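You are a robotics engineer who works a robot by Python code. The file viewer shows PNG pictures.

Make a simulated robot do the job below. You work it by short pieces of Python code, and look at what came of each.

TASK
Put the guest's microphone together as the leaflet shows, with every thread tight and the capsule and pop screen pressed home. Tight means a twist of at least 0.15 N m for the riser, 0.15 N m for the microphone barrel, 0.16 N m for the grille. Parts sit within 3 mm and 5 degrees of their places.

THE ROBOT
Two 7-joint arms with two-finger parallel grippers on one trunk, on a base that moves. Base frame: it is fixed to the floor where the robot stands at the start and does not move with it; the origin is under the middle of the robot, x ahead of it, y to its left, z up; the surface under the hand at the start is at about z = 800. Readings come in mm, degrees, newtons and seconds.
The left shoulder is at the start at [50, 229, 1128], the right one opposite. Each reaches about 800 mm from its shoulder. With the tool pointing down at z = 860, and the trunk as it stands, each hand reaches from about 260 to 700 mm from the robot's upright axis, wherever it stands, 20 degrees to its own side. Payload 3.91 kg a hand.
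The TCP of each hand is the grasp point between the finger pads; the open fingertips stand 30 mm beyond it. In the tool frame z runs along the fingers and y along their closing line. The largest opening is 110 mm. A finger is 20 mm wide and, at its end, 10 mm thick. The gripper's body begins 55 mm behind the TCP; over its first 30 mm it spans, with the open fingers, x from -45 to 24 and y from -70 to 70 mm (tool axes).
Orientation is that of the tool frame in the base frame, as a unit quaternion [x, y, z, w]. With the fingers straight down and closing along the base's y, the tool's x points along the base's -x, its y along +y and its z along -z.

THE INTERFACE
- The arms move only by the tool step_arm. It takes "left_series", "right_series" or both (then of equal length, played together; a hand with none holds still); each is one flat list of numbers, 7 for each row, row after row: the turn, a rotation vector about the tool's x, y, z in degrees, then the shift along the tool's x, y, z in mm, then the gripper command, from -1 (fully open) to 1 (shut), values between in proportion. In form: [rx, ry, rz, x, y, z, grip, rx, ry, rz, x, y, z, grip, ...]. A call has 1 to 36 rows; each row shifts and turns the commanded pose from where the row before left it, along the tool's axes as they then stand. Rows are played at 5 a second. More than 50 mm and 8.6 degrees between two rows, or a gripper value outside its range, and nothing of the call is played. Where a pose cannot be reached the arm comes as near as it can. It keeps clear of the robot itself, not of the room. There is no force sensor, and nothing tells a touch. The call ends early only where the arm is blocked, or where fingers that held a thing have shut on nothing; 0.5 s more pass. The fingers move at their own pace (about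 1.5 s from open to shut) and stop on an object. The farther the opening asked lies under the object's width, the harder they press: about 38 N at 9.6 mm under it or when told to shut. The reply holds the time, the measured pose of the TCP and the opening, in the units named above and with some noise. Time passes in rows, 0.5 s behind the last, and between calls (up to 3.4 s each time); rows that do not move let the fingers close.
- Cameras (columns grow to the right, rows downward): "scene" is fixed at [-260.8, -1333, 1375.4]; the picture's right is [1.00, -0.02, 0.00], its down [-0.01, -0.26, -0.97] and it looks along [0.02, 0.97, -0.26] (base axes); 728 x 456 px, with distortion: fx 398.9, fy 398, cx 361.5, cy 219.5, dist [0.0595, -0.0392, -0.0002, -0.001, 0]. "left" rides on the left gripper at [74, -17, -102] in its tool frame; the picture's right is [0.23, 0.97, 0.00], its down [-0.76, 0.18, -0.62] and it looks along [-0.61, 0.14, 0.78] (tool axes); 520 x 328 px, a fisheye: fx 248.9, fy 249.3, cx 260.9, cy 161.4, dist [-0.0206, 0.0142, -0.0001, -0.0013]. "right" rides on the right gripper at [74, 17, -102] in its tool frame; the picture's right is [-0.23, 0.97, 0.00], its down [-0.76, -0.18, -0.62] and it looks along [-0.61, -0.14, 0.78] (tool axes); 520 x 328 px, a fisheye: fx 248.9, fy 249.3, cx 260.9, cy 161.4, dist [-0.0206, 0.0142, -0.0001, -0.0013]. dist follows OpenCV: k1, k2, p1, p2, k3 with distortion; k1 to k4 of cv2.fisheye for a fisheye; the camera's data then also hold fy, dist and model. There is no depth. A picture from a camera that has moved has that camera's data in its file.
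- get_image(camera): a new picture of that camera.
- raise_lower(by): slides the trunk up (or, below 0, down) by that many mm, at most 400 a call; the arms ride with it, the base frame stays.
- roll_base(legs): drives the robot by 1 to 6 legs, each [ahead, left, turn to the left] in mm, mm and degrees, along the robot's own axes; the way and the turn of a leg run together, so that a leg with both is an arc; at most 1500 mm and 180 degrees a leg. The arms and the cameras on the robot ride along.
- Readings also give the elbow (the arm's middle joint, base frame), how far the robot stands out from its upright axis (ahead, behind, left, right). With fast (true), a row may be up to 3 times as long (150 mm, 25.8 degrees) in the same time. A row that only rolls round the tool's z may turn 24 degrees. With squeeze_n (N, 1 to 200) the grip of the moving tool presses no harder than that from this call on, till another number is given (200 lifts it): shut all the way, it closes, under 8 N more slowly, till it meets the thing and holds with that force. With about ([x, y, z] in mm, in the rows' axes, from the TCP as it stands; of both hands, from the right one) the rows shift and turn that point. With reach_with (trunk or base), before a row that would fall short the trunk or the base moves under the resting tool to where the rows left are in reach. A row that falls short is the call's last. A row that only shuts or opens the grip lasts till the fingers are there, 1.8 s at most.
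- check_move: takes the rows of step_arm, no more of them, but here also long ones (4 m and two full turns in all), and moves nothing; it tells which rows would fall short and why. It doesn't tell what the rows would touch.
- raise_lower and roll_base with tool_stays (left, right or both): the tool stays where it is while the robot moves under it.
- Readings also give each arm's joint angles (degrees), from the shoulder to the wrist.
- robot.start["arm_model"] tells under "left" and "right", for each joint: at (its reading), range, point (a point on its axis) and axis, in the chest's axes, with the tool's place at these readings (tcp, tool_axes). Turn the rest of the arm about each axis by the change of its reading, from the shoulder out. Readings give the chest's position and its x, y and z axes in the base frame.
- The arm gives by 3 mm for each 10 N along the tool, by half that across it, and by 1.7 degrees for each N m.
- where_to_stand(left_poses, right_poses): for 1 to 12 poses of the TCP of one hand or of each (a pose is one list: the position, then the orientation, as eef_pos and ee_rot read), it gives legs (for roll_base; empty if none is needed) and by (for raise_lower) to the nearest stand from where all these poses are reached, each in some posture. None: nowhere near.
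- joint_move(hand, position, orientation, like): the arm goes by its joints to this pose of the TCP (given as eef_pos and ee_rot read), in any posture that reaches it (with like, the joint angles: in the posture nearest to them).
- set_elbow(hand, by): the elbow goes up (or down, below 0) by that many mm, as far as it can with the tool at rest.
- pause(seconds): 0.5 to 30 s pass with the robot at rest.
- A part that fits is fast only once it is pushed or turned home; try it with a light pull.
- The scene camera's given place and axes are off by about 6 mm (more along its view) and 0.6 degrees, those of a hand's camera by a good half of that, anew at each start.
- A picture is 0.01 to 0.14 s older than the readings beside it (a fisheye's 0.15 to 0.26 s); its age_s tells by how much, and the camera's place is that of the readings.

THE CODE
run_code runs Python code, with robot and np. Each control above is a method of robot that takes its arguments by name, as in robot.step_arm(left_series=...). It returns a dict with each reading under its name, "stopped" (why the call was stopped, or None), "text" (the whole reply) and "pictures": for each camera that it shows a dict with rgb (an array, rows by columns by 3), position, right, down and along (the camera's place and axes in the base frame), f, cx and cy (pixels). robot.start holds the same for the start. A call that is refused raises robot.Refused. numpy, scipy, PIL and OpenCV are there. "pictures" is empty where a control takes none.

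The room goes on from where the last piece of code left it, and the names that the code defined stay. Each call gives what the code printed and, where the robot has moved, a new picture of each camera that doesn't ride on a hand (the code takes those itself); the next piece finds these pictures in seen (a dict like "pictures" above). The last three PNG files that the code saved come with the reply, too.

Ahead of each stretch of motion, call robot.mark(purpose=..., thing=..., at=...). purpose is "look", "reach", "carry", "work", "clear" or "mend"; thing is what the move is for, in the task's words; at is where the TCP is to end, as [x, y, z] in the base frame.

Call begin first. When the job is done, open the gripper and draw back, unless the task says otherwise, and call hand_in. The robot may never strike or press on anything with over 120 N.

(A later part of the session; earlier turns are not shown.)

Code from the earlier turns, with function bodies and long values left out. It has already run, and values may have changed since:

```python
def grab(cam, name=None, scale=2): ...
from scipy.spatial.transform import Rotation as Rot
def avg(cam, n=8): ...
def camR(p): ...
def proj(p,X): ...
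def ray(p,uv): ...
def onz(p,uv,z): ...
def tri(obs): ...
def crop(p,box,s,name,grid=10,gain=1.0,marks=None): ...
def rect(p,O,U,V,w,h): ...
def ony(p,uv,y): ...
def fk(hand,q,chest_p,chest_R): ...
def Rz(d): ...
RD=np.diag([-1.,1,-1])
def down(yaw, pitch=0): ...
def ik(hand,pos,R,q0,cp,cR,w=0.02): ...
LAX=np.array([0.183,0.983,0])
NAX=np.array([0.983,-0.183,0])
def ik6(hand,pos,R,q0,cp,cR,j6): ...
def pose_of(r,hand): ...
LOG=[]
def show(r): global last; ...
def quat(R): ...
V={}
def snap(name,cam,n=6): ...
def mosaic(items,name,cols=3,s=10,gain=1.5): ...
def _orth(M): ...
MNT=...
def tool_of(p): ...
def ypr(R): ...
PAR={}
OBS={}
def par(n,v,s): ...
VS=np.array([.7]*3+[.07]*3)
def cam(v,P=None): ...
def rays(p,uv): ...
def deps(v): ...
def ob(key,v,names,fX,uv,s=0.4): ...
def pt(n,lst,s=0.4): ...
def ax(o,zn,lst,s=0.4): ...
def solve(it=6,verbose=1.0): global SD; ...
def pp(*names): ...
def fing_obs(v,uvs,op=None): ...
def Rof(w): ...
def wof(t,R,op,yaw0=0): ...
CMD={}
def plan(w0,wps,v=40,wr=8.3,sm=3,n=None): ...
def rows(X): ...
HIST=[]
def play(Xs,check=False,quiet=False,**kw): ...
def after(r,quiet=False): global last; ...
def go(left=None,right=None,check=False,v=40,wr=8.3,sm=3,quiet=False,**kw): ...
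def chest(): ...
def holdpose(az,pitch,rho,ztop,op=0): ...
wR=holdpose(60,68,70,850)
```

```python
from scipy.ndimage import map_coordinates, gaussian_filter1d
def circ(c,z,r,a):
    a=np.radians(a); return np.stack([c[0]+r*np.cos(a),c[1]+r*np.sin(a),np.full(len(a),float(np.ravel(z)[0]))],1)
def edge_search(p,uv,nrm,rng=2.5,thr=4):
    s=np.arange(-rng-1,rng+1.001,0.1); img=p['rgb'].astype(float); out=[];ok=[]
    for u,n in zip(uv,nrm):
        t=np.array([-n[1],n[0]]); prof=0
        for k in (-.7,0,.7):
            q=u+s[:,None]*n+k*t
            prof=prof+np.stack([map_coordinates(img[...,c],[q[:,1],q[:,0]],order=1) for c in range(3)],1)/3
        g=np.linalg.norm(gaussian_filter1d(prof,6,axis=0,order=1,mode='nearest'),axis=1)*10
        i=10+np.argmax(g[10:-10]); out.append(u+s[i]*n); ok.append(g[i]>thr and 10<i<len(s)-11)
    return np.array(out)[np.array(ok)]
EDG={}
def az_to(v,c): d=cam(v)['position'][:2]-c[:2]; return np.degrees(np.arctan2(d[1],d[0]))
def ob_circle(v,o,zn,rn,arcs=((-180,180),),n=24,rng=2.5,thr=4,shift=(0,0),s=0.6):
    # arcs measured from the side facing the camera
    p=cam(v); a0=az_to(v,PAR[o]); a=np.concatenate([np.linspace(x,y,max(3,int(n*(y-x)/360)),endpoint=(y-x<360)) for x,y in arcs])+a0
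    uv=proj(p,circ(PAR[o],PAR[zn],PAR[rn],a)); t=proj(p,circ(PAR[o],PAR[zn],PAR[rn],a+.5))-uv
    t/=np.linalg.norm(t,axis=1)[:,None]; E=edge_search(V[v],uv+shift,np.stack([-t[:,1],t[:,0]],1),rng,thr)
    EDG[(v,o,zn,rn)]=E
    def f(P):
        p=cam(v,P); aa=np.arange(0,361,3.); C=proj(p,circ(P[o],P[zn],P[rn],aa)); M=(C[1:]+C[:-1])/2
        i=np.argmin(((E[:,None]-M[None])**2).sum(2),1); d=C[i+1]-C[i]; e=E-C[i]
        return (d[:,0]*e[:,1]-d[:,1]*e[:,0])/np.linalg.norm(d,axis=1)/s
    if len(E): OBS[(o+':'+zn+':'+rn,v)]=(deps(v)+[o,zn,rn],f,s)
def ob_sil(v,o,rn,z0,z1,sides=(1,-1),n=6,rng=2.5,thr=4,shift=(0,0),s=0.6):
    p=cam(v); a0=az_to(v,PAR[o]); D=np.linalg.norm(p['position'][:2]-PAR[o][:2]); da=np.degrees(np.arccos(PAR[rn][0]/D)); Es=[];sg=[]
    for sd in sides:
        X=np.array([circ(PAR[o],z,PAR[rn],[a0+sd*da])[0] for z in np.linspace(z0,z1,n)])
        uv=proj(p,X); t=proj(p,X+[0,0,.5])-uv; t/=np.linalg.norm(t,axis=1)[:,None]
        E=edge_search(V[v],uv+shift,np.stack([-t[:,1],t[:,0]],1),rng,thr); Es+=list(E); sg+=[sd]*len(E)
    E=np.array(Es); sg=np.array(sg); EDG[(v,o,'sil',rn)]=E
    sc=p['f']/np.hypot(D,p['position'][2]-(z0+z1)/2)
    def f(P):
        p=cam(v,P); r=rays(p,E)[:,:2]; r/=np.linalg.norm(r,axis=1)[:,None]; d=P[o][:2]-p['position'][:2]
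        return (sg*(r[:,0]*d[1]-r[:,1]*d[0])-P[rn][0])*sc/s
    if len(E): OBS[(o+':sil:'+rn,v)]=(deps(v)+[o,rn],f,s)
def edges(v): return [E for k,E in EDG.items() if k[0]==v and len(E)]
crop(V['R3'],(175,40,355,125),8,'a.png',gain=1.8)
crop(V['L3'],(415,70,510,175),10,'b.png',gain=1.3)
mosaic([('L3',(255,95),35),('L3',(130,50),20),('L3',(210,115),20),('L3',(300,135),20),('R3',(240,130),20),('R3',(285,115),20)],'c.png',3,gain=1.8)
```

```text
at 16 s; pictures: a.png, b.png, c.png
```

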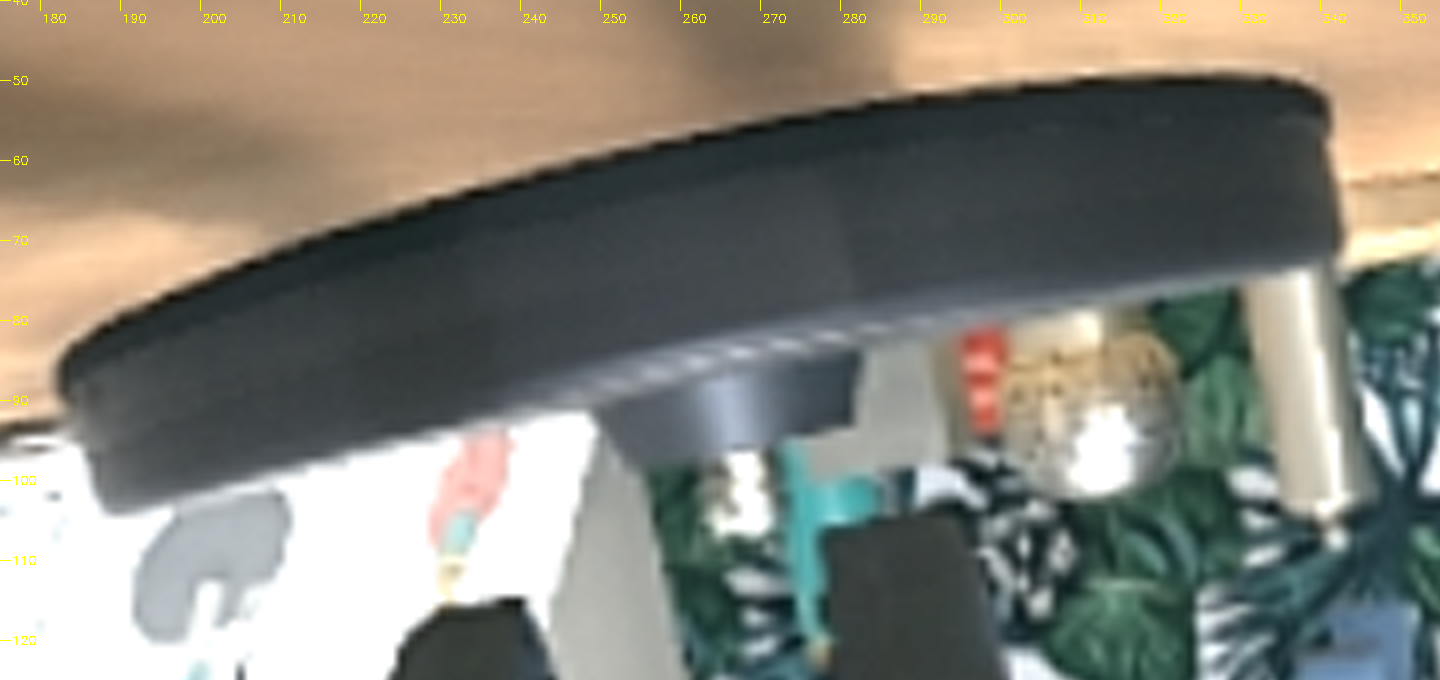

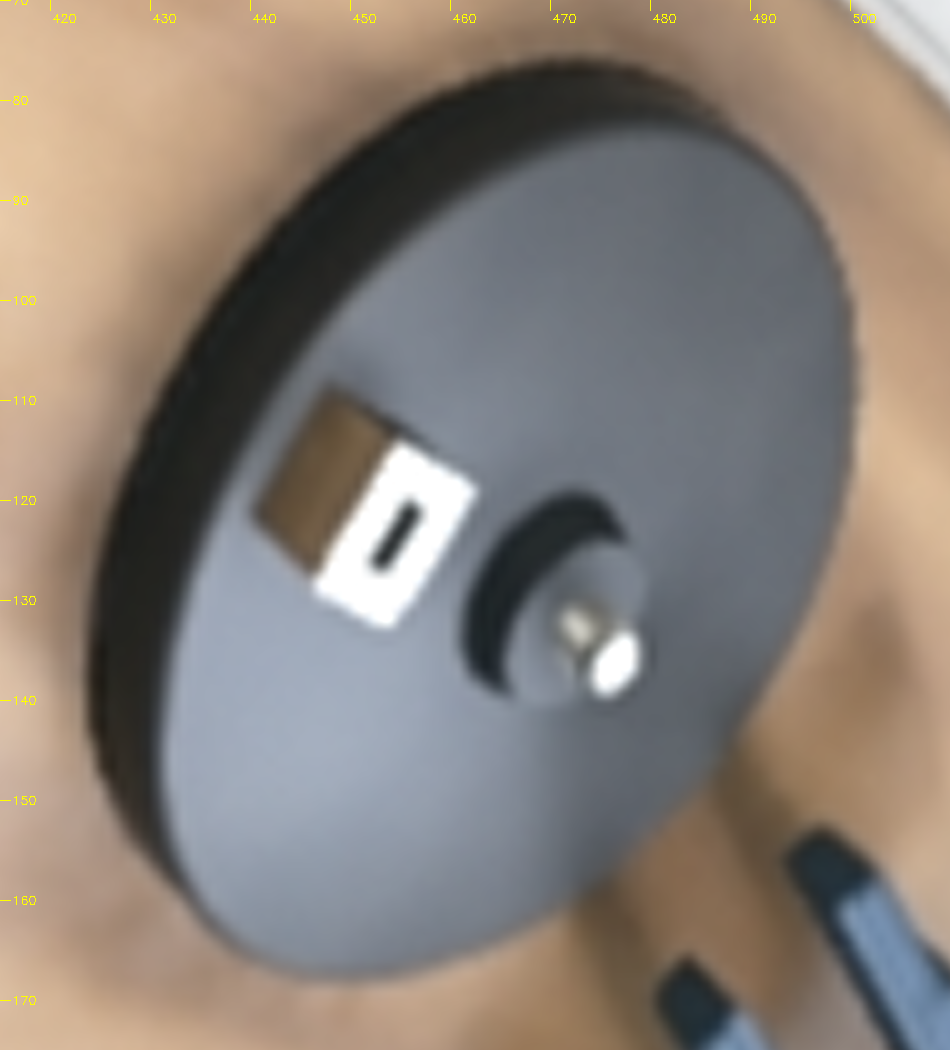

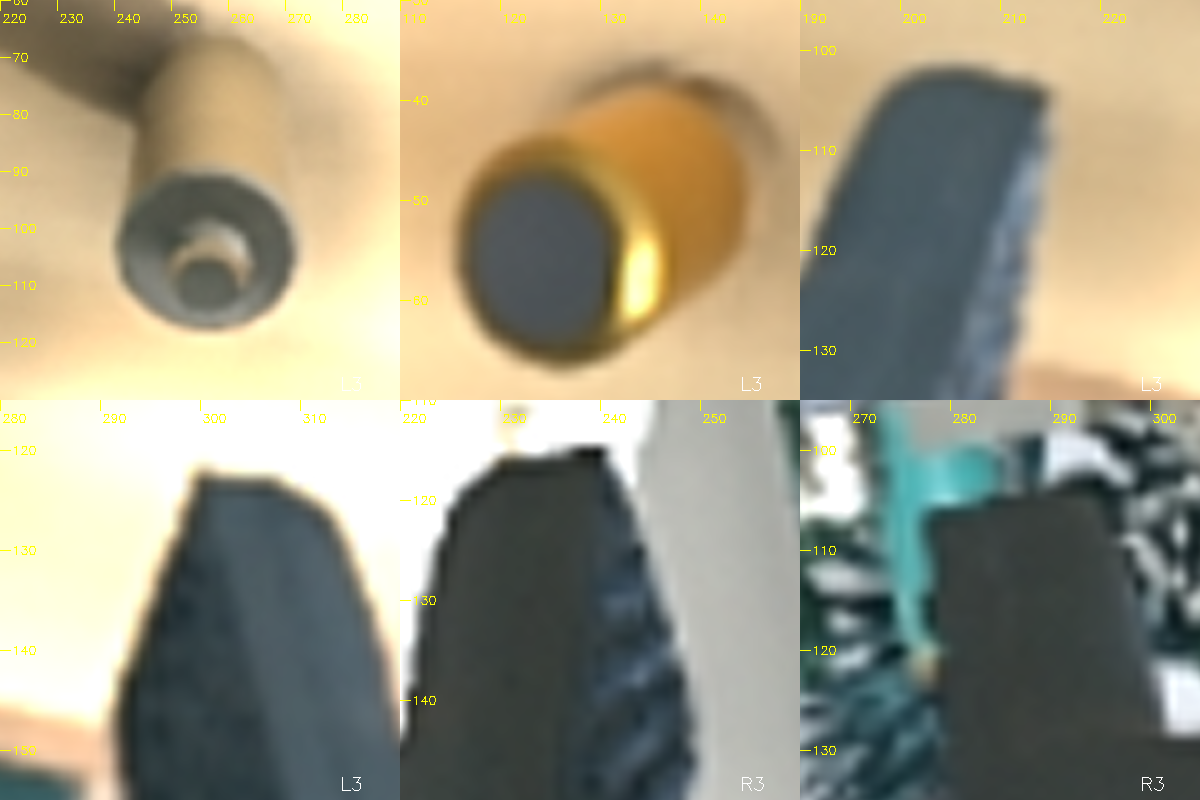

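```python
def setpose(v,t,R):
    p=V[v]; c,M=MNT[p['cam']]
    if 'raw' not in p: p['raw']=tool_of(p)
    p['position']=t+R@c; p['right'],p['down'],p['along']=M@R.T
def fuse(v,wc=0.5):
    p=V[v]
    if 'raw' not in p: p['raw']=tool_of(p)
    t,R=p['raw']; setpose(v,wc*t+(1-wc)*p['t'],_orth(wc*R+(1-wc)*p['R']))
def fing_obs(v,uvs,op=None,idx=(0,1,2,3)):
    uv=np.array(uvs,float); on='op_'+v; par(on,110 if op is None else op,0.1 if op is None else 1.0)
    def fX(P):
        t,R=tool_of(V[v]); w,h,z=P['fing']; h=h-55+P[on][0]/2
        return (np.array([[w,-h,z],[-w,-h,z],[w,h,z],[-w,h,z]])@R.T+t)[list(idx)]
    OBS[('fing',v)]=(['m_'+V[v]['cam'],'fing',on],lambda P:((proj(cam(v,{k:P[k] for k in ('m_left','m_right')}),fX(P))-uv)/0.5).ravel(),0.5)
fing_obs('L0',[(169.4,96),(168.6,122.3),(340.9,131),(330.2,154.3)])
fing_obs('R0',[(171.6,130.8),(183.3,154.3),(354.2,92.5),(355,120.5)])
fing_obs('L3',[(215.3,103.6),(299.3,121.3),(291,145)],50,(0,2,3))
fing_obs('R3',[(240.5,114.5),(249.5,141),(277.3,106)],20,(0,1,2))
ax('riser','riser_z2',[('L3',(256.6,109.8)),('R3',(342,108.5))],0.5)
ax('riser','riser_z1',[('L3',(256.1,103.6))],0.4)
pt('caps_t',[('L3',(124.4,55.6))]);pt('grille_c',[('R3',(311.3,91.3))],0.6)
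ax('base','stud_z',[('L3',(476.6,136.3)),('R3',(268,107))],0.5)
pt('sock',[('L3',(454.6,123.4))])
par('base_r',69,5);par('base_z1',818,10);par('desk_z',800,10);par('riser_r',10.5,2);par('tray_z',810,10)
solve(verbose=0.7)
for it in range(2):
    ob_circle('L3','base','base_z1','base_r',[(100,260)],48);ob_circle('L3','base','desk_z','base_r',[(-70,70)],48)
    ob_circle('R3','base','desk_z','base_r',[(-60,60)],48,rng=4);ob_circle('R3','base','base_z1','base_r',[(80,130),(230,280)],48,rng=4);ob_sil('R3','base','base_r',804,814,n=4,rng=4)
    ob_circle('R0','base','base_z1','base_r',[(100,240)],32);ob_circle('R0','base','desk_z','base_r',[(-60,60)],32)
    ob_circle('R2','base','base_z1','base_r',[(60,230)],32)
    ob_circle('L0','base','desk_z','base_r',[(-50,50)],32)
    ob_circle('L3','riser','riser_z1','riser_r',[(90,270)],24); ob_sil('L3','riser','riser_r',840,865);ob_circle('L2','riser','riser_z1','riser_r',[(90,270)],24)
    ob_circle('L2','riser','tray_z','riser_r',[(-60,60)],24,thr=2);ob_circle('L3','riser','tray_z','riser_r',[(-60,60)],24,thr=2)
    solve(4,verbose=0.7 if it else 9)
for wc in (0,0.5,1):
    for v in V:
        if V[v]['cam']!='scene': fuse(v,wc)
    solve(4,9); print(wc,'view chi2',sum(((PAR[k]/VS)**2).sum() for k in PAR if k.startswith('v_')), PAR['riser'],PAR['base'],PAR['desk_z'])
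for v in V:
    if V[v]['cam']!='scene': fuse(v,0.5)
solve(4,0.7);pp(*PAR)
```

```text
res ('base:stud_z', 'R3') [ 1.43 -0.25]
  res ('base:base_z1:base_r', 'R3') (np.float64(-0.0), np.float64(0.81))
  res ('base:sil:base_r', 'R3') [ 0.99 -1.54 -0.23 -0.23  1.08 -0.05  0.05 -0.23]
  res ('base:desk_z:base_r', 'R0') (np.float64(-0.18), np.float64(0.77))
  res ('base:desk_z:base_r', 'L0') [-0.38 -1.98  0.22 -0.09 -0.   -0.11 -0.11 -0.01]
  res ('riser:sil:riser_r', 'L3') (np.float64(-0.24), np.float64(0.79))
  res ('riser:tray_z:riser_r', 'L3') [ 0.5   0.5   0.3   0.2   0.4  -2.29 -1.89]
0 view chi2 7.400191972007306 [582.34 235.23] [558.93 -47.96] [800.12]
0.5 view chi2 10.14759999514762 [581.86 235.19] [558.43 -47.88] [800.63]
1 view chi2 22.48395284888105 [581.31 235.19] [557.86 -47.7 ] [801.1]
  res ('base:stud_z', 'R3') [ 1.5  -0.24]
  res ('base:base_z1:base_r', 'R3') (np.float64(0.0), np.float64(0.8))
  res ('base:sil:base_r', 'R3') [ 1.06 -1.47 -0.15 -0.16  1.03 -0.1  -0.   -0.28]
  res ('base:desk_z:base_r', 'R0') (np.float64(-0.2), np.float64(0.77))
  res ('base:desk_z:base_r', 'L0') [-0.38 -1.99  0.2  -0.11 -0.02 -0.13 -0.13 -0.03]
  res ('riser:sil:riser_r', 'L3') (np.float64(-0.26), np.float64(0.79))
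  res ('riser:tray_z:riser_r', 'L3') [ 0.51  0.5   0.29  0.19  0.38 -2.33 -1.94]
m_left [ 3.53  0.53 -5.09 -0.21 -0.1   0.03] +- [0.31 0.45 0.7  0.12 0.09 0.08]
m_right [-0.87 -1.29  4.99  0.17  0.07 -0.17] +- [0.31 0.4  0.72 0.1  0.1  0.07]
m_scene [-0.37 -1.   11.18  0.11  0.21  0.04] +- [4.13 4.3  6.37 0.16 0.13 0.28]
desk_c [ 390.19 -312.79  798.5 ] +- [0.95 1.26 1.56]
v_L0 [ 0.5   0.14 -0.04  0.01 -0.05  0.02] +- [0.6  0.63 0.65 0.06 0.06 0.06]
v_R0 [-0.07 -0.02 -0.18 -0.01  0.02 -0.01] +- [0.59 0.58 0.6  0.06 0.06 0.06]
v_R2 [-0.02 -0.01  0.23  0.01  0.01 -0.01] +- [0.59 0.6  0.63 0.06 0.06 0.06]
leaf_l [684.48 104.44 803.64] +- [1.34 1.02 1.92]
leaf_r [ 606.09 -310.32  802.64] +- [1.24 1.39 1.85]
tray_c [498.23 167.63 812.1 ] +- [0.61 0.63 1.26]
v_L2 [0.06 0.98 0.1  0.03 0.01 0.  ] +- [0.49 0.52 0.62 0.06 0.06 0.07]
riser [581.86 235.17] +- [0.45 0.48]
riser_z1 [871.84] +- [0.78]
riser_z2 [881.28] +- [0.91]
v_L1 [ 0.25 -1.19 -0.62 -0.06  0.02 -0.06] +- [0.63 0.57 0.61 0.07 0.07 0.07]
caps_t [614.12 351.24 842.98] +- [0.61 0.77 1.04]
grille_c [651.91 260.84 841.79] +- [0.9  0.97 1.34]
base [558.36 -47.91] +- [0.51 0.56]
stud_z [835.92] +- [0.72]
sock [569.51   5.22 834.98] +- [0.64 0.79 0.91]
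barrel_t [764.71 307.44 917.34] +- [2.79 2.69 3.32]
fing [ 9.61 56.04 29.91] +- [0.1  0.24 0.46]
op_L0 [110.] +- [0.1]
op_R0 [110.01] +- [0.1]
op_L3 [51.1] +- [0.46]
op_R3 [19.51] +- [0.48]
v_L3 [ 0.13 -0.05 -0.07 -0.   -0.01  0.02] +- [0.49 0.5  0.57 0.07 0.06 0.06]
v_R3 [ 0.13 -0.41 -0.04  0.   -0.04  0.02] +- [0.52 0.54 0.62 0.06 0.06 0.06]
base_r [68.68] +- [0.17]
base_z1 [817.9] +- [0.63]
desk_z [800.6] +- [0.61]
riser_r [11.34] +- [0.12]
tray_z [810.94] +- [1.55]
at 16 s; pictures: none, as the robot has not moved
```

```python
for v in V:
    if V[v]['cam']!='scene': fuse(v,0.25)
solve(3,9)
_snap=snap
def snap(name,c,n=6):
    p=_snap(name,c,n)
    if c!='scene': p['cmd']=CMD[c].copy(); fuse(name,0.25)
    return p
def truetool(v):
    q=cam(v,{'m_left':np.zeros(6),'m_right':np.zeros(6),'v_'+v:PAR.get('v_'+v,np.zeros(6))}); return tool_of(q)
t,R=truetool('L3'); d=PAR['riser']-t[:2]; print(t,d)
w=CMD['left'].copy(); w[:2]+=d; w[2]=857.5; w[4]=-0.1
robot.mark(purpose='reach',thing='riser',at=w[:3].tolist())
go(left=[w],v=18)
snap('L4','left');snap('R4','right')
def wire(o,lv):
    a=np.arange(0,360,10.); return np.vstack([circ(o,z,r,a) for z,r in lv])
mk=wire(PAR['riser'],[(812,11.2),(872,11.2),(881.3,3.5)])
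crop(V['L4'],(170,60,350,230),6,'a.png',gain=1.5,marks=[proj(cam('L4'),mk)])
crop(V['R4'],(310,60,380,170),8,'b.png',gain=1.5)
```

```text
[581.25 235.49 931.  ] [ 0.85 -0.28]
t 17.8 stopped None {"left joints allow a turn about the tool's z of": [240.0, -110.0]} chest [161.1, 72.5, 1168.8]
  left cmd [582.25 235.02 857.5  170.    -0.1    0.    50.  ] 
     read-cmd [0.35 1.98 1.2  0.13 0.1  0.  ] cam-cmd [ 0.85  0.19  1.05  0.14  0.07 -0.05] open 51.5 
     q [87.0, 65.5, -111.3, 121.2, -104.1, 70.3, 65.0] elb [489.6, 500.6, 1156.0] l 582
  right cmd [ 508.2  -136.22  851.97   60.     68.      0.     20.  ] 
     read-cmd [ 2.1  -0.58 -0.27  0.08 -0.15 -0.04] cam-cmd [-0.29  0.12  0.81  0.23 -0.17 -0.3 ] open 19.3 
     q [80.9, 53.5, -128.6, 107.7, -144.4, -20.9, -155.4] elb [261.0, -445.3, 1125.8] l -390
at 18 s; pictures: scene, a.png, b.png
```

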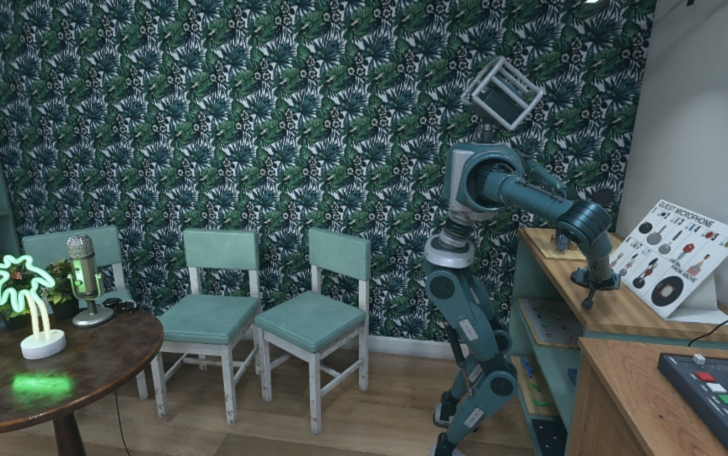

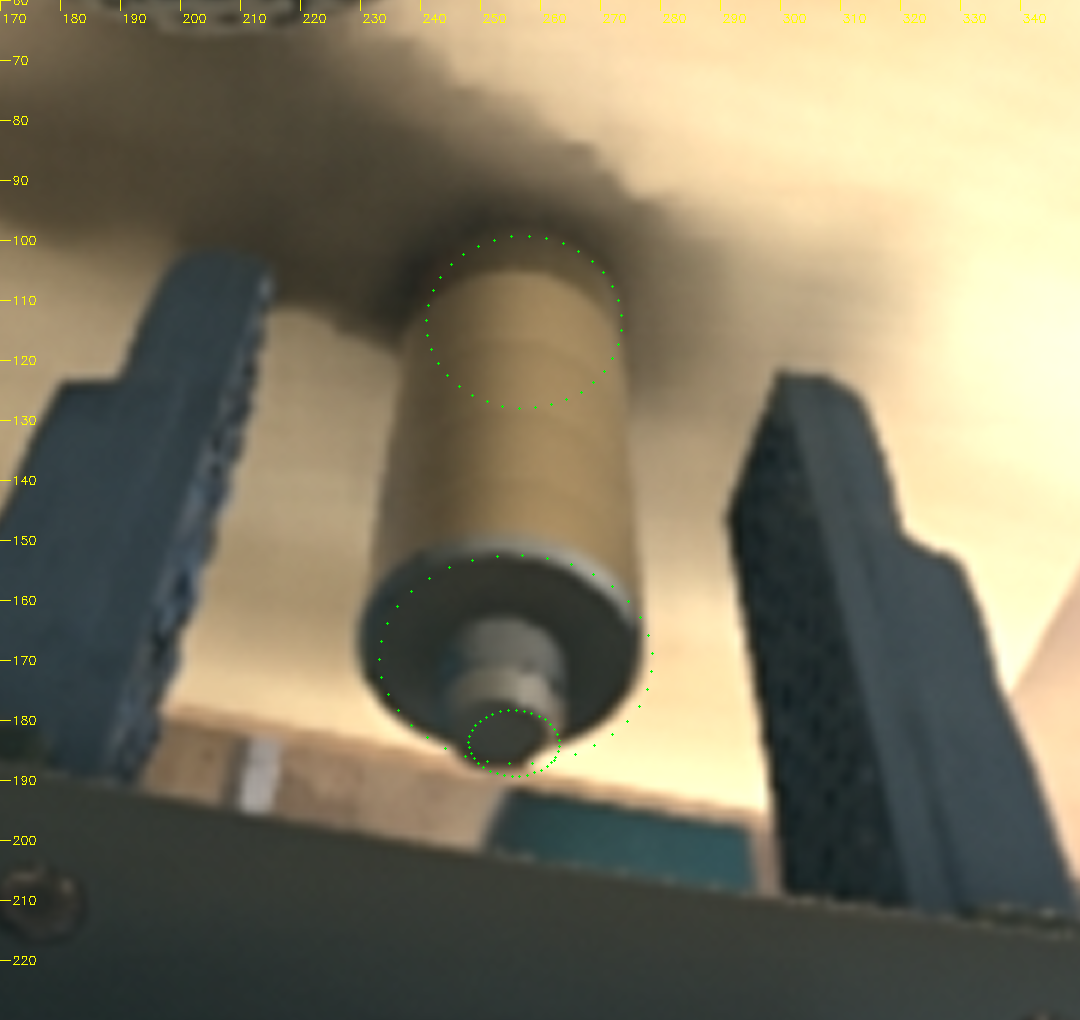

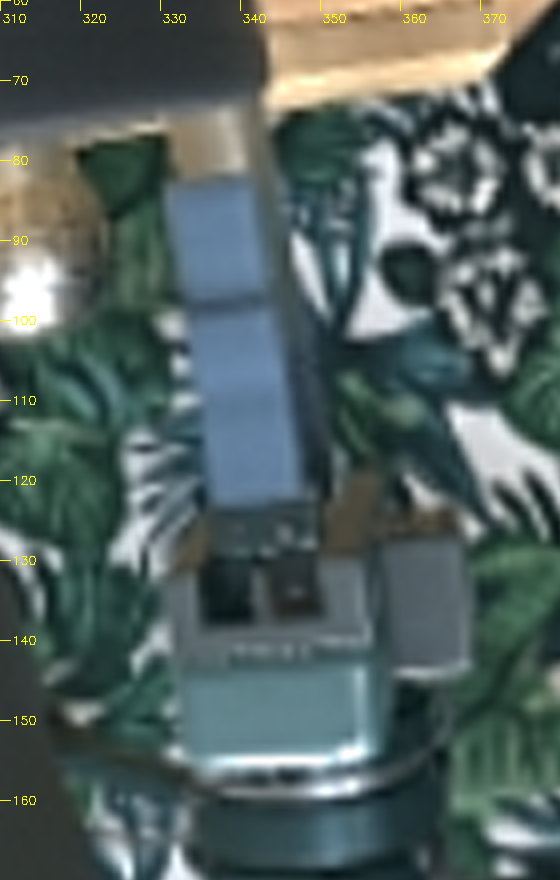

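```python
ax('riser','riser_z2',[('L4',(254.2,183.2))],0.5)
solve(3,9)
for it in range(2):
    ob_circle('L4','riser','riser_z1','riser_r',[(90,150),(210,270)],48); ob_sil('L4','riser','riser_r',828,866,n=8)
    solve(3,9)
pp('riser','riser_z1','riser_z2','riser_r','m_left','v_L4')
t,R=truetool('L4');print('tool',t,'riser in tool',R.T@(np.r_[PAR['riser'],PAR['riser_z1']]-t))
mk=wire(PAR['riser'],[(812,PAR['riser_r'][0]),(820,PAR['riser_r'][0]),(PAR['riser_z1'][0],PAR['riser_r'][0]),(PAR['riser_z2'][0],3)])
crop(V['L4'],(210,85,300,195),9,'a.png',gain=1.8,marks=[proj(cam('L4'),mk)])
mosaic([(v,c,h,[proj(cam(v),mk)]) for v,c,h in [('L0',(232,143),15),('R0',(405,90),15),('L2',(245,65),20),('L3',(255,90),35),('S0',(560,243),12),('R3',(340,90),25)]],'b.png',3,gain=1.2)
```

```text
riser [582.4  235.54] +- [0.42 0.41]
riser_z1 [871.18] +- [0.71]
riser_z2 [881.42] +- [0.73]
riser_r [11.64] +- [0.09]
m_left [ 3.46  0.45 -4.83 -0.2  -0.14  0.08] +- [0.3  0.45 0.68 0.11 0.09 0.08]
v_L4 [ 0.74  0.34  0.82  0.01 -0.01  0.  ] +- [0.41 0.46 0.63 0.07 0.07 0.07]
tool [581.97 235.74 858.25] riser in tool [  0.46   0.12 -12.93]
at 18 s; pictures: a.png, b.png
```

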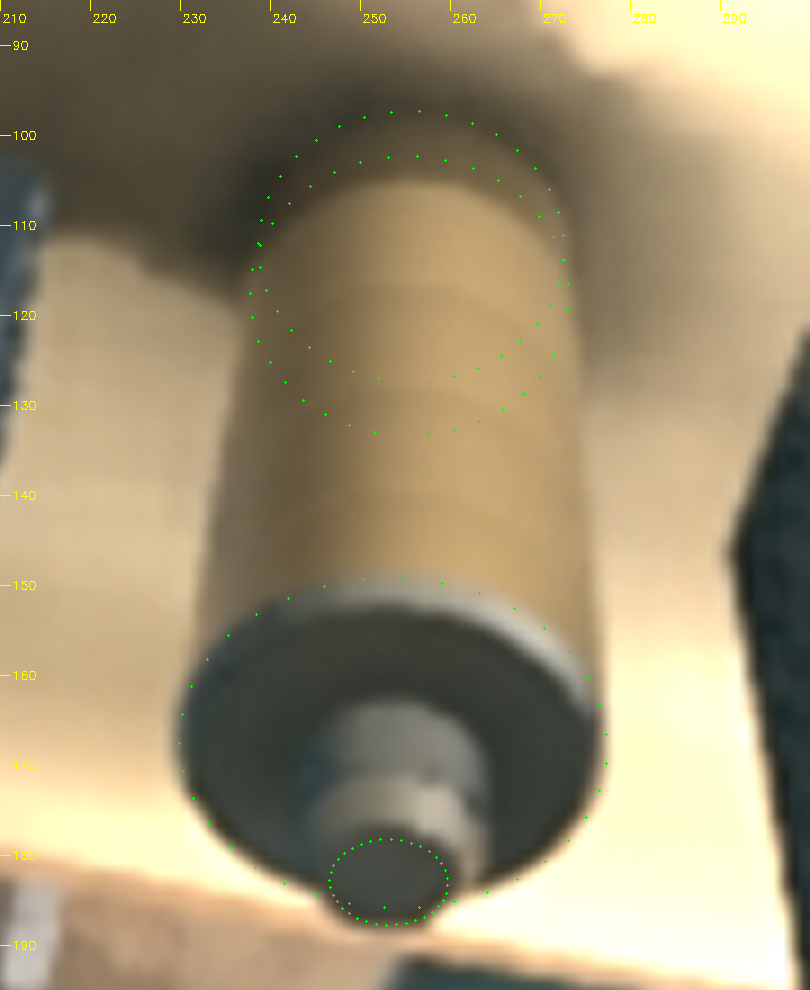

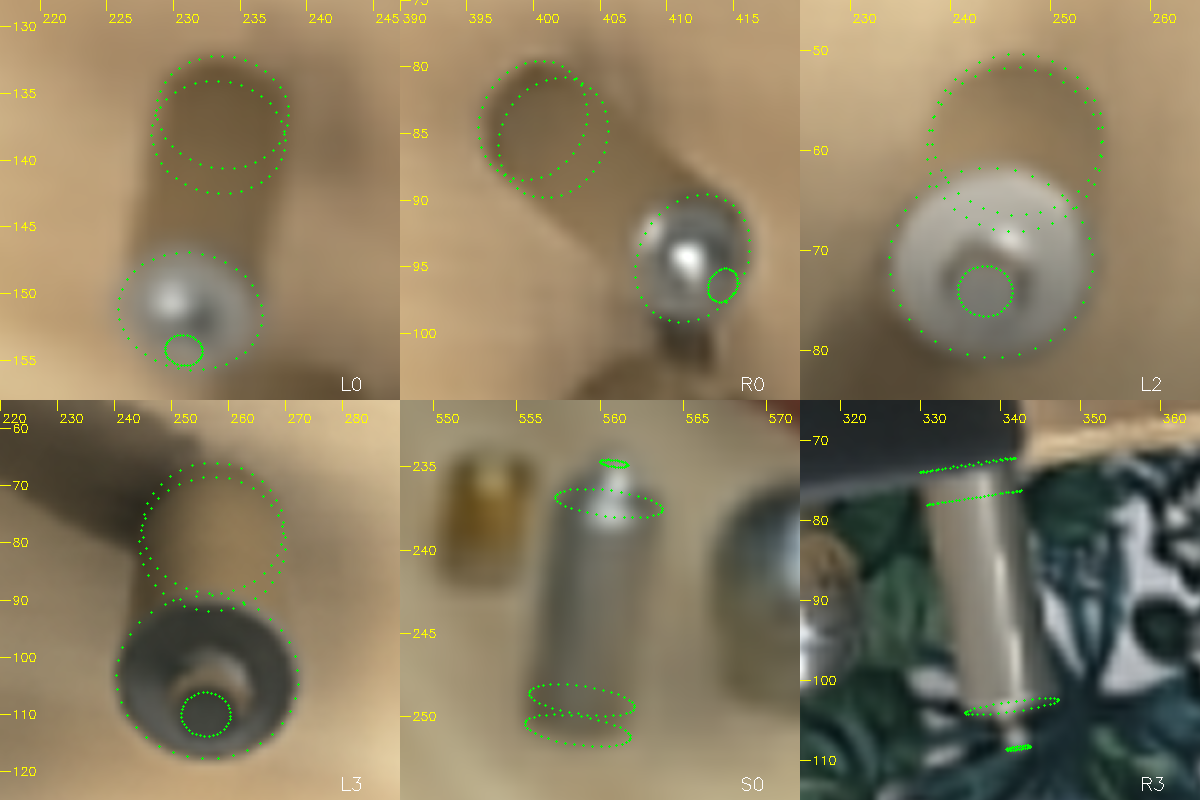

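```python
snap('S4','scene',10)
c=cam('R4'); print(c['position'],V['R4']['position'],NAX@c['position'],NAX@PAR['desk_c'])
Rc=camR(c)
box=np.array([[x,y,z] for x in (-13,13) for y in (-13,13) for z in (-30,-4)])@Rc+V['R4']['position']
print(box[:,2])
crop(V['S4'],(560,250,640,330),12,'a.png',gain=1.8,marks=[proj(cam('S4'),box)])
c=V['R0'];box0=np.array([[x,y,z] for x in (-13,13) for y in (-13,13) for z in (-30,-4)])@camR(c)+c['position']
c=V['L2'];box2=np.array([[x,y,z] for x in (-13,13) for y in (-13,13) for z in (-30,-4)])@camR(c)+c['position']
c=V['L4'];box4=np.array([[x,y,z] for x in (-13,13) for y in (-13,13) for z in (-30,-4)])@camR(c)+c['position']
mosaic([(v,proj(cam(v),b.mean(0)),h,[proj(cam(v),b)]) for v,b,h in (('S0',box0,15),('R2',box2,25),('R4',box4,25))],'b.png',3,gain=2)
```

```text
[ 437.46 -230.2   821.79] [ 433.59 -233.99  821.89] 472.15432330073656 441.54138617657657
[798.8  805.83 823.22 830.24 804.35 811.37 828.76 835.78]
at 18 s; pictures: a.png, b.png
```

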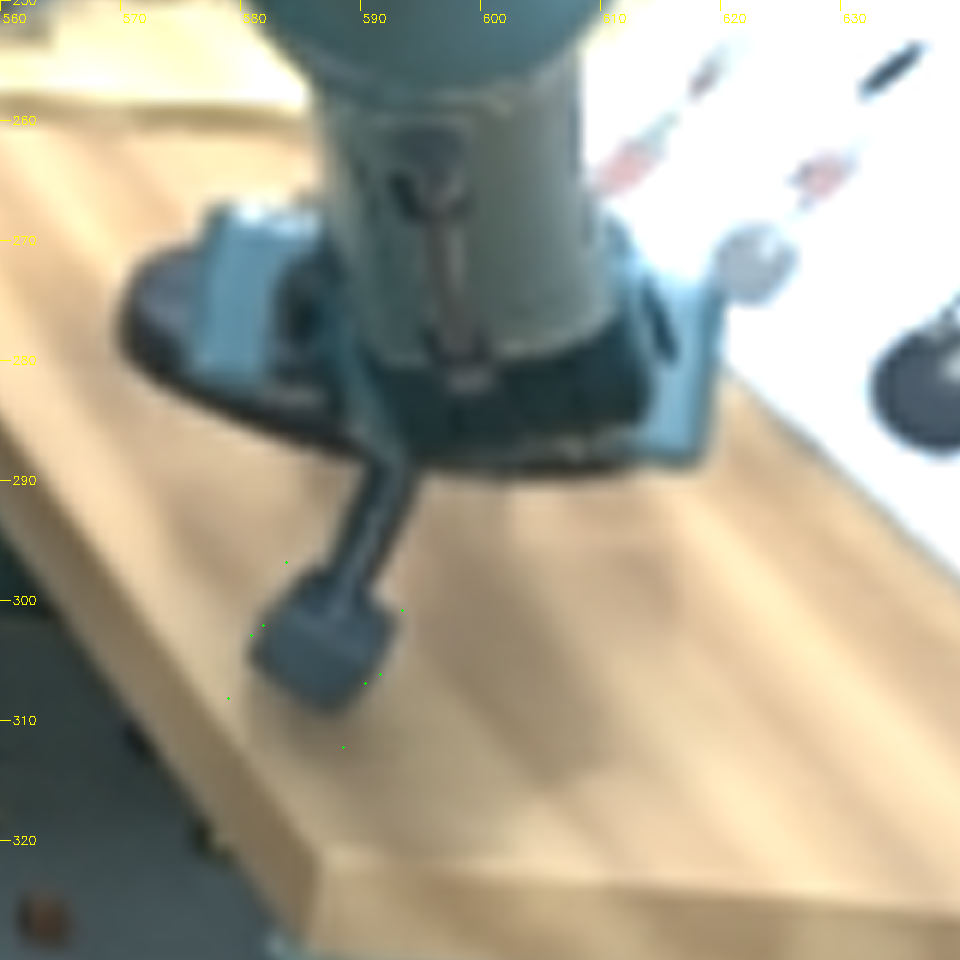

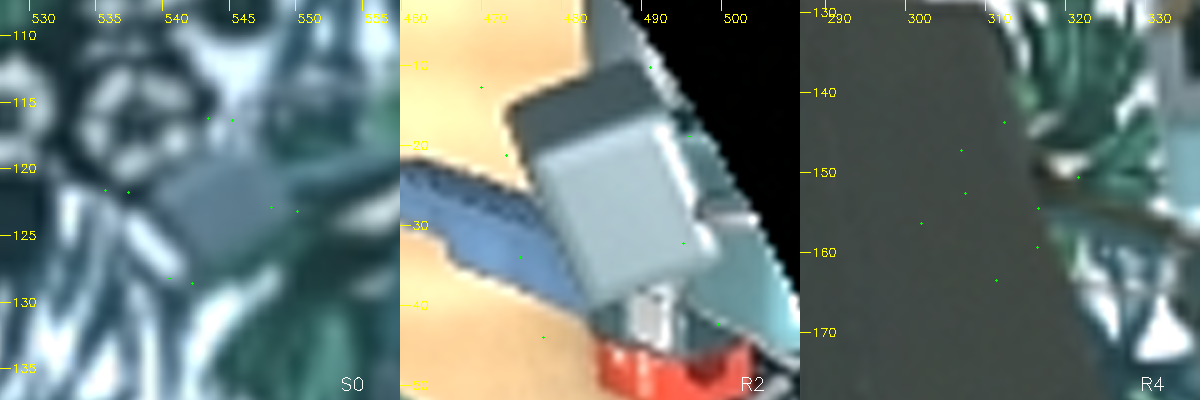

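```python
def holdpose(az,pitch,rho,ztop,op=44):
    R=down(az,pitch); c=np.r_[PAR['base']-rho*np.array([np.cos(np.radians(az)),np.sin(np.radians(az))]),ztop]
    return np.r_[c-R@np.array([9.6,0,30]),az,pitch,0,op]
def W(hand='left',base=None,**k):
    w=(CMD[hand] if base is None else np.array(base,float)).copy(); ix=dict(x=0,y=1,z=2,yaw=3,pitch=4,roll=5,op=6)
    for n,val in k.items():
        if n in ix: w[ix[n]]=val
        else: w[ix[n[1:]]]+=val
    return w
def grip(op,hand='left',**kw):
    return play({hand:np.array([CMD[hand],W(hand,op=op)])},quiet=True,**kw)
play({'left':np.array([CMD['left'],W(dx=0.4,dy=-0.2,op=36),W(dx=0.4,dy=-0.2,op=0)])},quiet=True,squeeze_n=20)
snap('L5','left')
assert 17<last['left_opening']<26
robot.mark(purpose='carry',thing='riser',at=[558.6,-48.3,892])
a=W(z=900,yaw=178); b=W(x=558.6,y=-48.3,z=908,yaw=232); c=W(base=b,z=892,yaw=235)
go(left=[a,b,c],right=[holdpose(60,58,55,823)],v=[20,36,10][0:3] if False else 30)
snap('L6','left');snap('R6','right')
crop(V['L5'],(170,60,350,230),5,'a.png',gain=1.5)
crop(V['L6'],(120,10,400,230),5,'b.png',gain=1.5)
crop(V['R6'],(170,60,370,220),6,'c.png',gain=1.5)
```

```text
t 19.8 stopped None {"left joints allow a turn about the tool's z of": [240.0, -110.0]} chest [161.1, 72.5, 1168.8]
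  left cmd [582.65 234.82 857.5  170.    -0.1    0.     0.  ] 
     read-cmd [-0.05  2.18  1.2   0.13  0.1   0.  ] cam-cmd [ 0.48  0.29  1.12  0.15  0.05 -0.06] open 23.4 
     q [87.0, 65.5, -111.3, 121.2, -104.1, 70.3, 65.1] elb [489.6, 500.6, 1156.0] l 582
  right cam-cmd [-0.31  0.23  0.81  0.23 -0.17 -0.3 ]
t 23.1 stopped None {"left joints allow a turn about the tool's z of": [320.0, -20.0], "right joints allow a turn about the tool's z of": [350.0, -40.0]} chest [163.1, 73.7, 1166.5]
  left cmd [558.6 -48.3 892.  235.   -0.1   0.    0. ] 
     read-cmd [ 2.2   1.7   0.2   0.03  0.05 -0.1 ] cam-cmd [ 1.4   1.38  2.84 -0.08  0.17 -0.18] open 23.4 
     q [85.9, 13.9, -100.4, 94.9, -94.9, 79.1, 153.2] elb [580.7, 246.9, 1140.5] l 349
  right cmd [ 521.27 -112.92  847.04   60.     58.      0.     44.  ] 
     read-cmd [ 2.23 -0.58 -0.64 -0.28  0.3   0.08] cam-cmd [ 0.76  0.26  1.29 -0.38  0.17  0.33] open 43.0 
     q [86.6, 47.0, -130.6, 110.2, -142.6, -8.1, -150.7] elb [293.6, -430.5, 1142.9] l -369
at 23 s; pictures: scene, a.png, b.png, c.png
```

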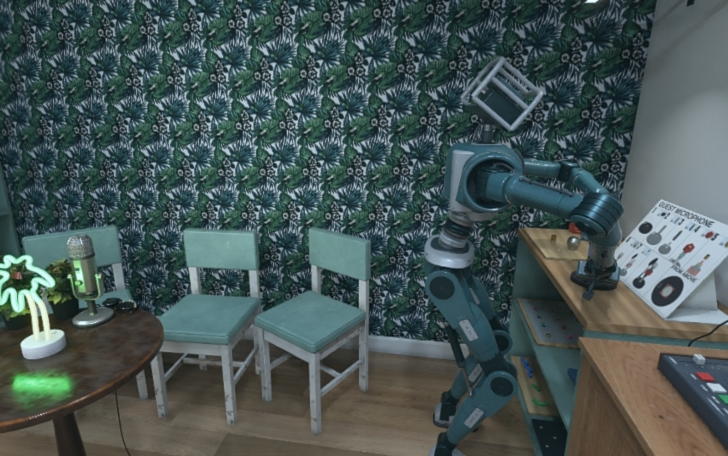

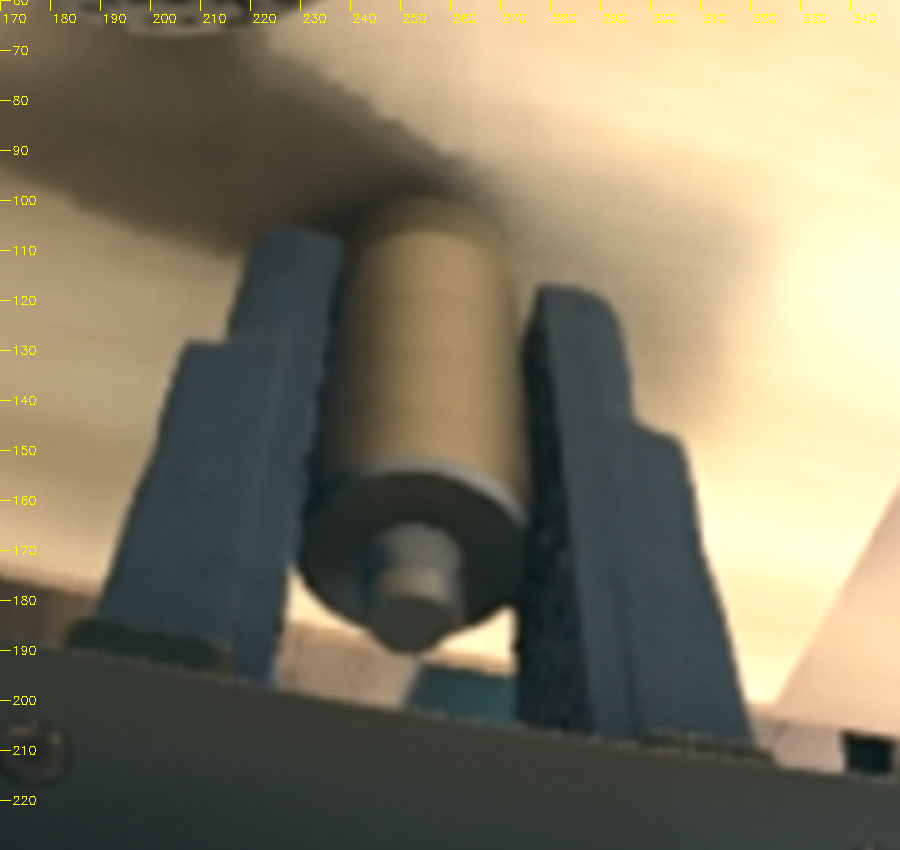

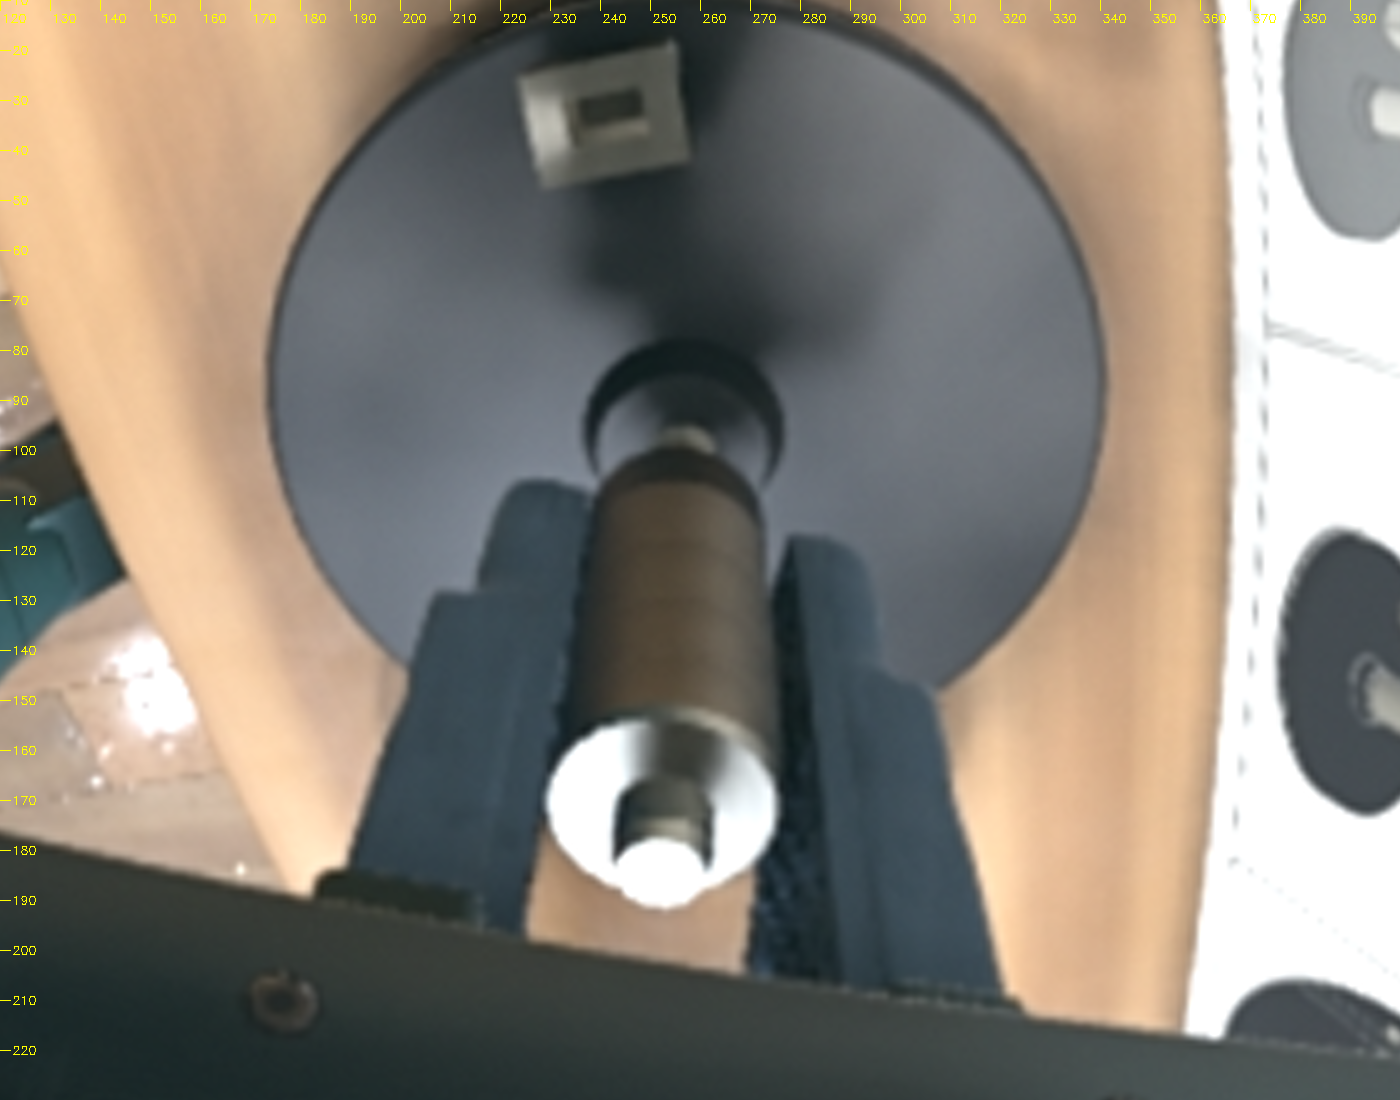

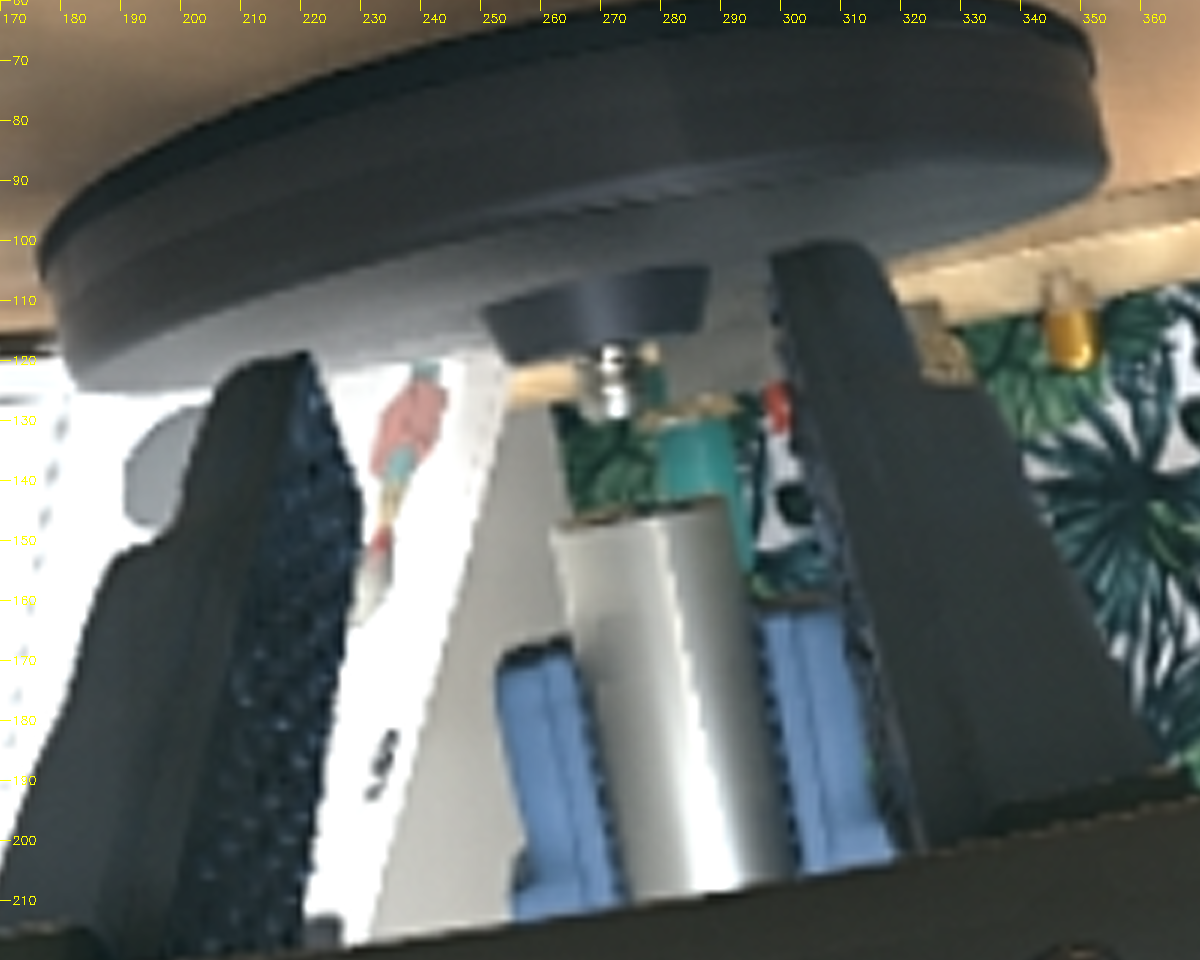

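```python
def base_obs(v,arcs,rng=3):
    ob_circle(v,'base','base_z1','base_r',arcs,60,rng=rng)
par('hub_z',826,5);par('hub_r1',13,3);par('hub_r0',15.5,3)
ax('base','stud_z',[('R6',(272.3,130))],0.7)
ax('base','hub_z',[('R6',(270.5,117.6))],0.4)
pt('caps_t',[('R6',(349.7,121.3))],0.5)
pt('sock',[('L6',(241.4,33.2))],0.5)
par('r6',[559.5,-47],10);par('r6_z0',847,5);par('r6_z1',906,5);par('r6_z2',916,5)
ax('r6','r6_z0',[('R6',(276.3,145.3))],0.4); ax('r6','r6_z2',[('L6',(252.2,184.4))],0.4)
def tie(key,names,f,s): OBS[(key,'')]=(names,lambda P:np.atleast_1d(f(P))/s,s)
tie('r6a',['r6_z1','r6_z2','riser_z1','riser_z2'],lambda P:P['r6_z2']-P['r6_z1']-P['riser_z2']+P['riser_z1'],0.05)
tie('r6b',['r6_z1','r6_z0','riser_z1','tray_z'],lambda P:P['r6_z1']-P['r6_z0']-P['riser_z1']+P['tray_z'],0.1)
tie('tray',['tray_z','tray_c'],lambda P:P['tray_z']-P['tray_c'][2],0.05)
tie('desk',['desk_z','desk_c'],lambda P:P['desk_z']-P['desk_c'][2],0.05)
def ttool(v,P): return tool_of(cam(v,{'m_left':np.zeros(6),'m_right':np.zeros(6),'v_'+v:P['v_'+v]}))
tie('r6c',['r6_z1','riser_z1','v_L6','v_L4'],lambda P:P['r6_z1']-ttool('L6',P)[0][2]-P['riser_z1']+ttool('L4',P)[0][2],0.2)
solve(3,9)
for it in range(3):
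    base_obs('L6',[(50,115),(245,310)])
    ob_circle('L6','base','base_z1','hub_r0',[(-80,80)],36)
    ob_circle('R6','base','desk_z','base_r',[(-60,60)],48,rng=3);ob_sil('R6','base','base_r',804,814,n=4,rng=3)
    ob_circle('R6','base','base_z1','base_r',[(80,120),(240,280)],48,rng=3)
    ob_circle('L6','r6','r6_z1','riser_r',[(90,145),(215,270)],48)
    ob_circle('L6','r6','r6_z0','riser_r',[(-70,70)],36)
    ob_sil('R6','r6','riser_r',849,890,n=10)
    solve(3,9 if it<2 else 0.8)
pp('base','r6','r6_z0','r6_z1','hub_z','stud_z','base_z1','desk_z','tray_z','riser_r','m_left','m_right','v_L6','v_R6','base_r')
t,R=truetool('L6');print('tool',t,ypr(R),'riser in tool',R.T@(np.r_[PAR['r6'],PAR['r6_z0']]-t)); print('right',truetool('R6')[0]-CMD['right'][:3])
mk=np.vstack([wire(PAR['r6'],[(PAR['r6_z0'],PAR['riser_r'][0]),(PAR['r6_z1'][0],PAR['riser_r'][0]),(PAR['r6_z2'][0],4)]),wire(PAR['base'],[(PAR['base_z1'],PAR['base_r'][0]),(PAR['base_z1'],PAR['hub_r0'][0]),(PAR['hub_z'],13.5),(PAR['hub_z'],4.5),(PAR['stud_z'],4)])])
crop(V['L6'],(160,10,350,200),6,'b.png',gain=1.5,marks=[proj(cam('L6'),mk)])
crop(V['R6'],(170,50,370,220),6,'c.png',gain=1.5,marks=[proj(cam('R6'),mk)])
```

```text
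res ('base:stud_z', 'R3') [ 1.5  -0.28]
  res ('base:base_z1:base_r', 'R3') (np.float64(0.03), np.float64(0.81))
  res ('riser:sil:riser_r', 'L3') (np.float64(-0.76), np.float64(0.87))
  res ('riser:tray_z:riser_r', 'L3') [ 0.11  0.26  0.18  0.15  0.39 -2.37 -2.06]
  res ('riser:riser_z2', 'L4') [-1.09 -0.57]
  res ('base:sil:base_r', 'R6') [ 0.83 -0.85  1.66 -0.76  0.99 -0.13 -0.13 -0.13]
  res ('base:base_z1:base_r', 'R6') (np.float64(-0.07), np.float64(1.16))
  res ('r6:sil:riser_r', 'R6') (np.float64(0.82), np.float64(1.02))
base [559.37 -47.37] +- [0.37 0.4 ]
r6 [558.43 -48.42] +- [0.41 0.46]
r6_z0 [847.1] +- [0.57]
r6_z1 [905.97] +- [0.6]
hub_z [825.13] +- [0.57]
stud_z [835.07] +- [0.57]
base_z1 [816.88] +- [0.48]
desk_z [799.81] +- [0.47]
tray_z [811.78] +- [0.68]
riser_r [11.78] +- [0.07]
m_left [ 3.51  0.47 -4.75 -0.2  -0.12  0.14] +- [0.27 0.43 0.57 0.11 0.08 0.07]
m_right [-1.13 -1.25  5.68  0.11 -0.04 -0.13] +- [0.28 0.37 0.63 0.08 0.09 0.06]
v_L6 [-1.04  1.22 -0.01  0.04  0.04  0.02] +- [0.39 0.44 0.5  0.07 0.06 0.07]
v_R6 [-0.02 -0.23  0.4  -0.04 -0.01  0.02] +- [0.4  0.42 0.51 0.06 0.06 0.06]
base_r [68.66] +- [0.15]
tool [559.18 -47.21 893.68] [-125.01   -0.03   -0.15] riser in tool [-1.4   0.2  46.58]
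right [ 2.08  0.   -0.43]
at 23 s; pictures: b.png, c.png
```

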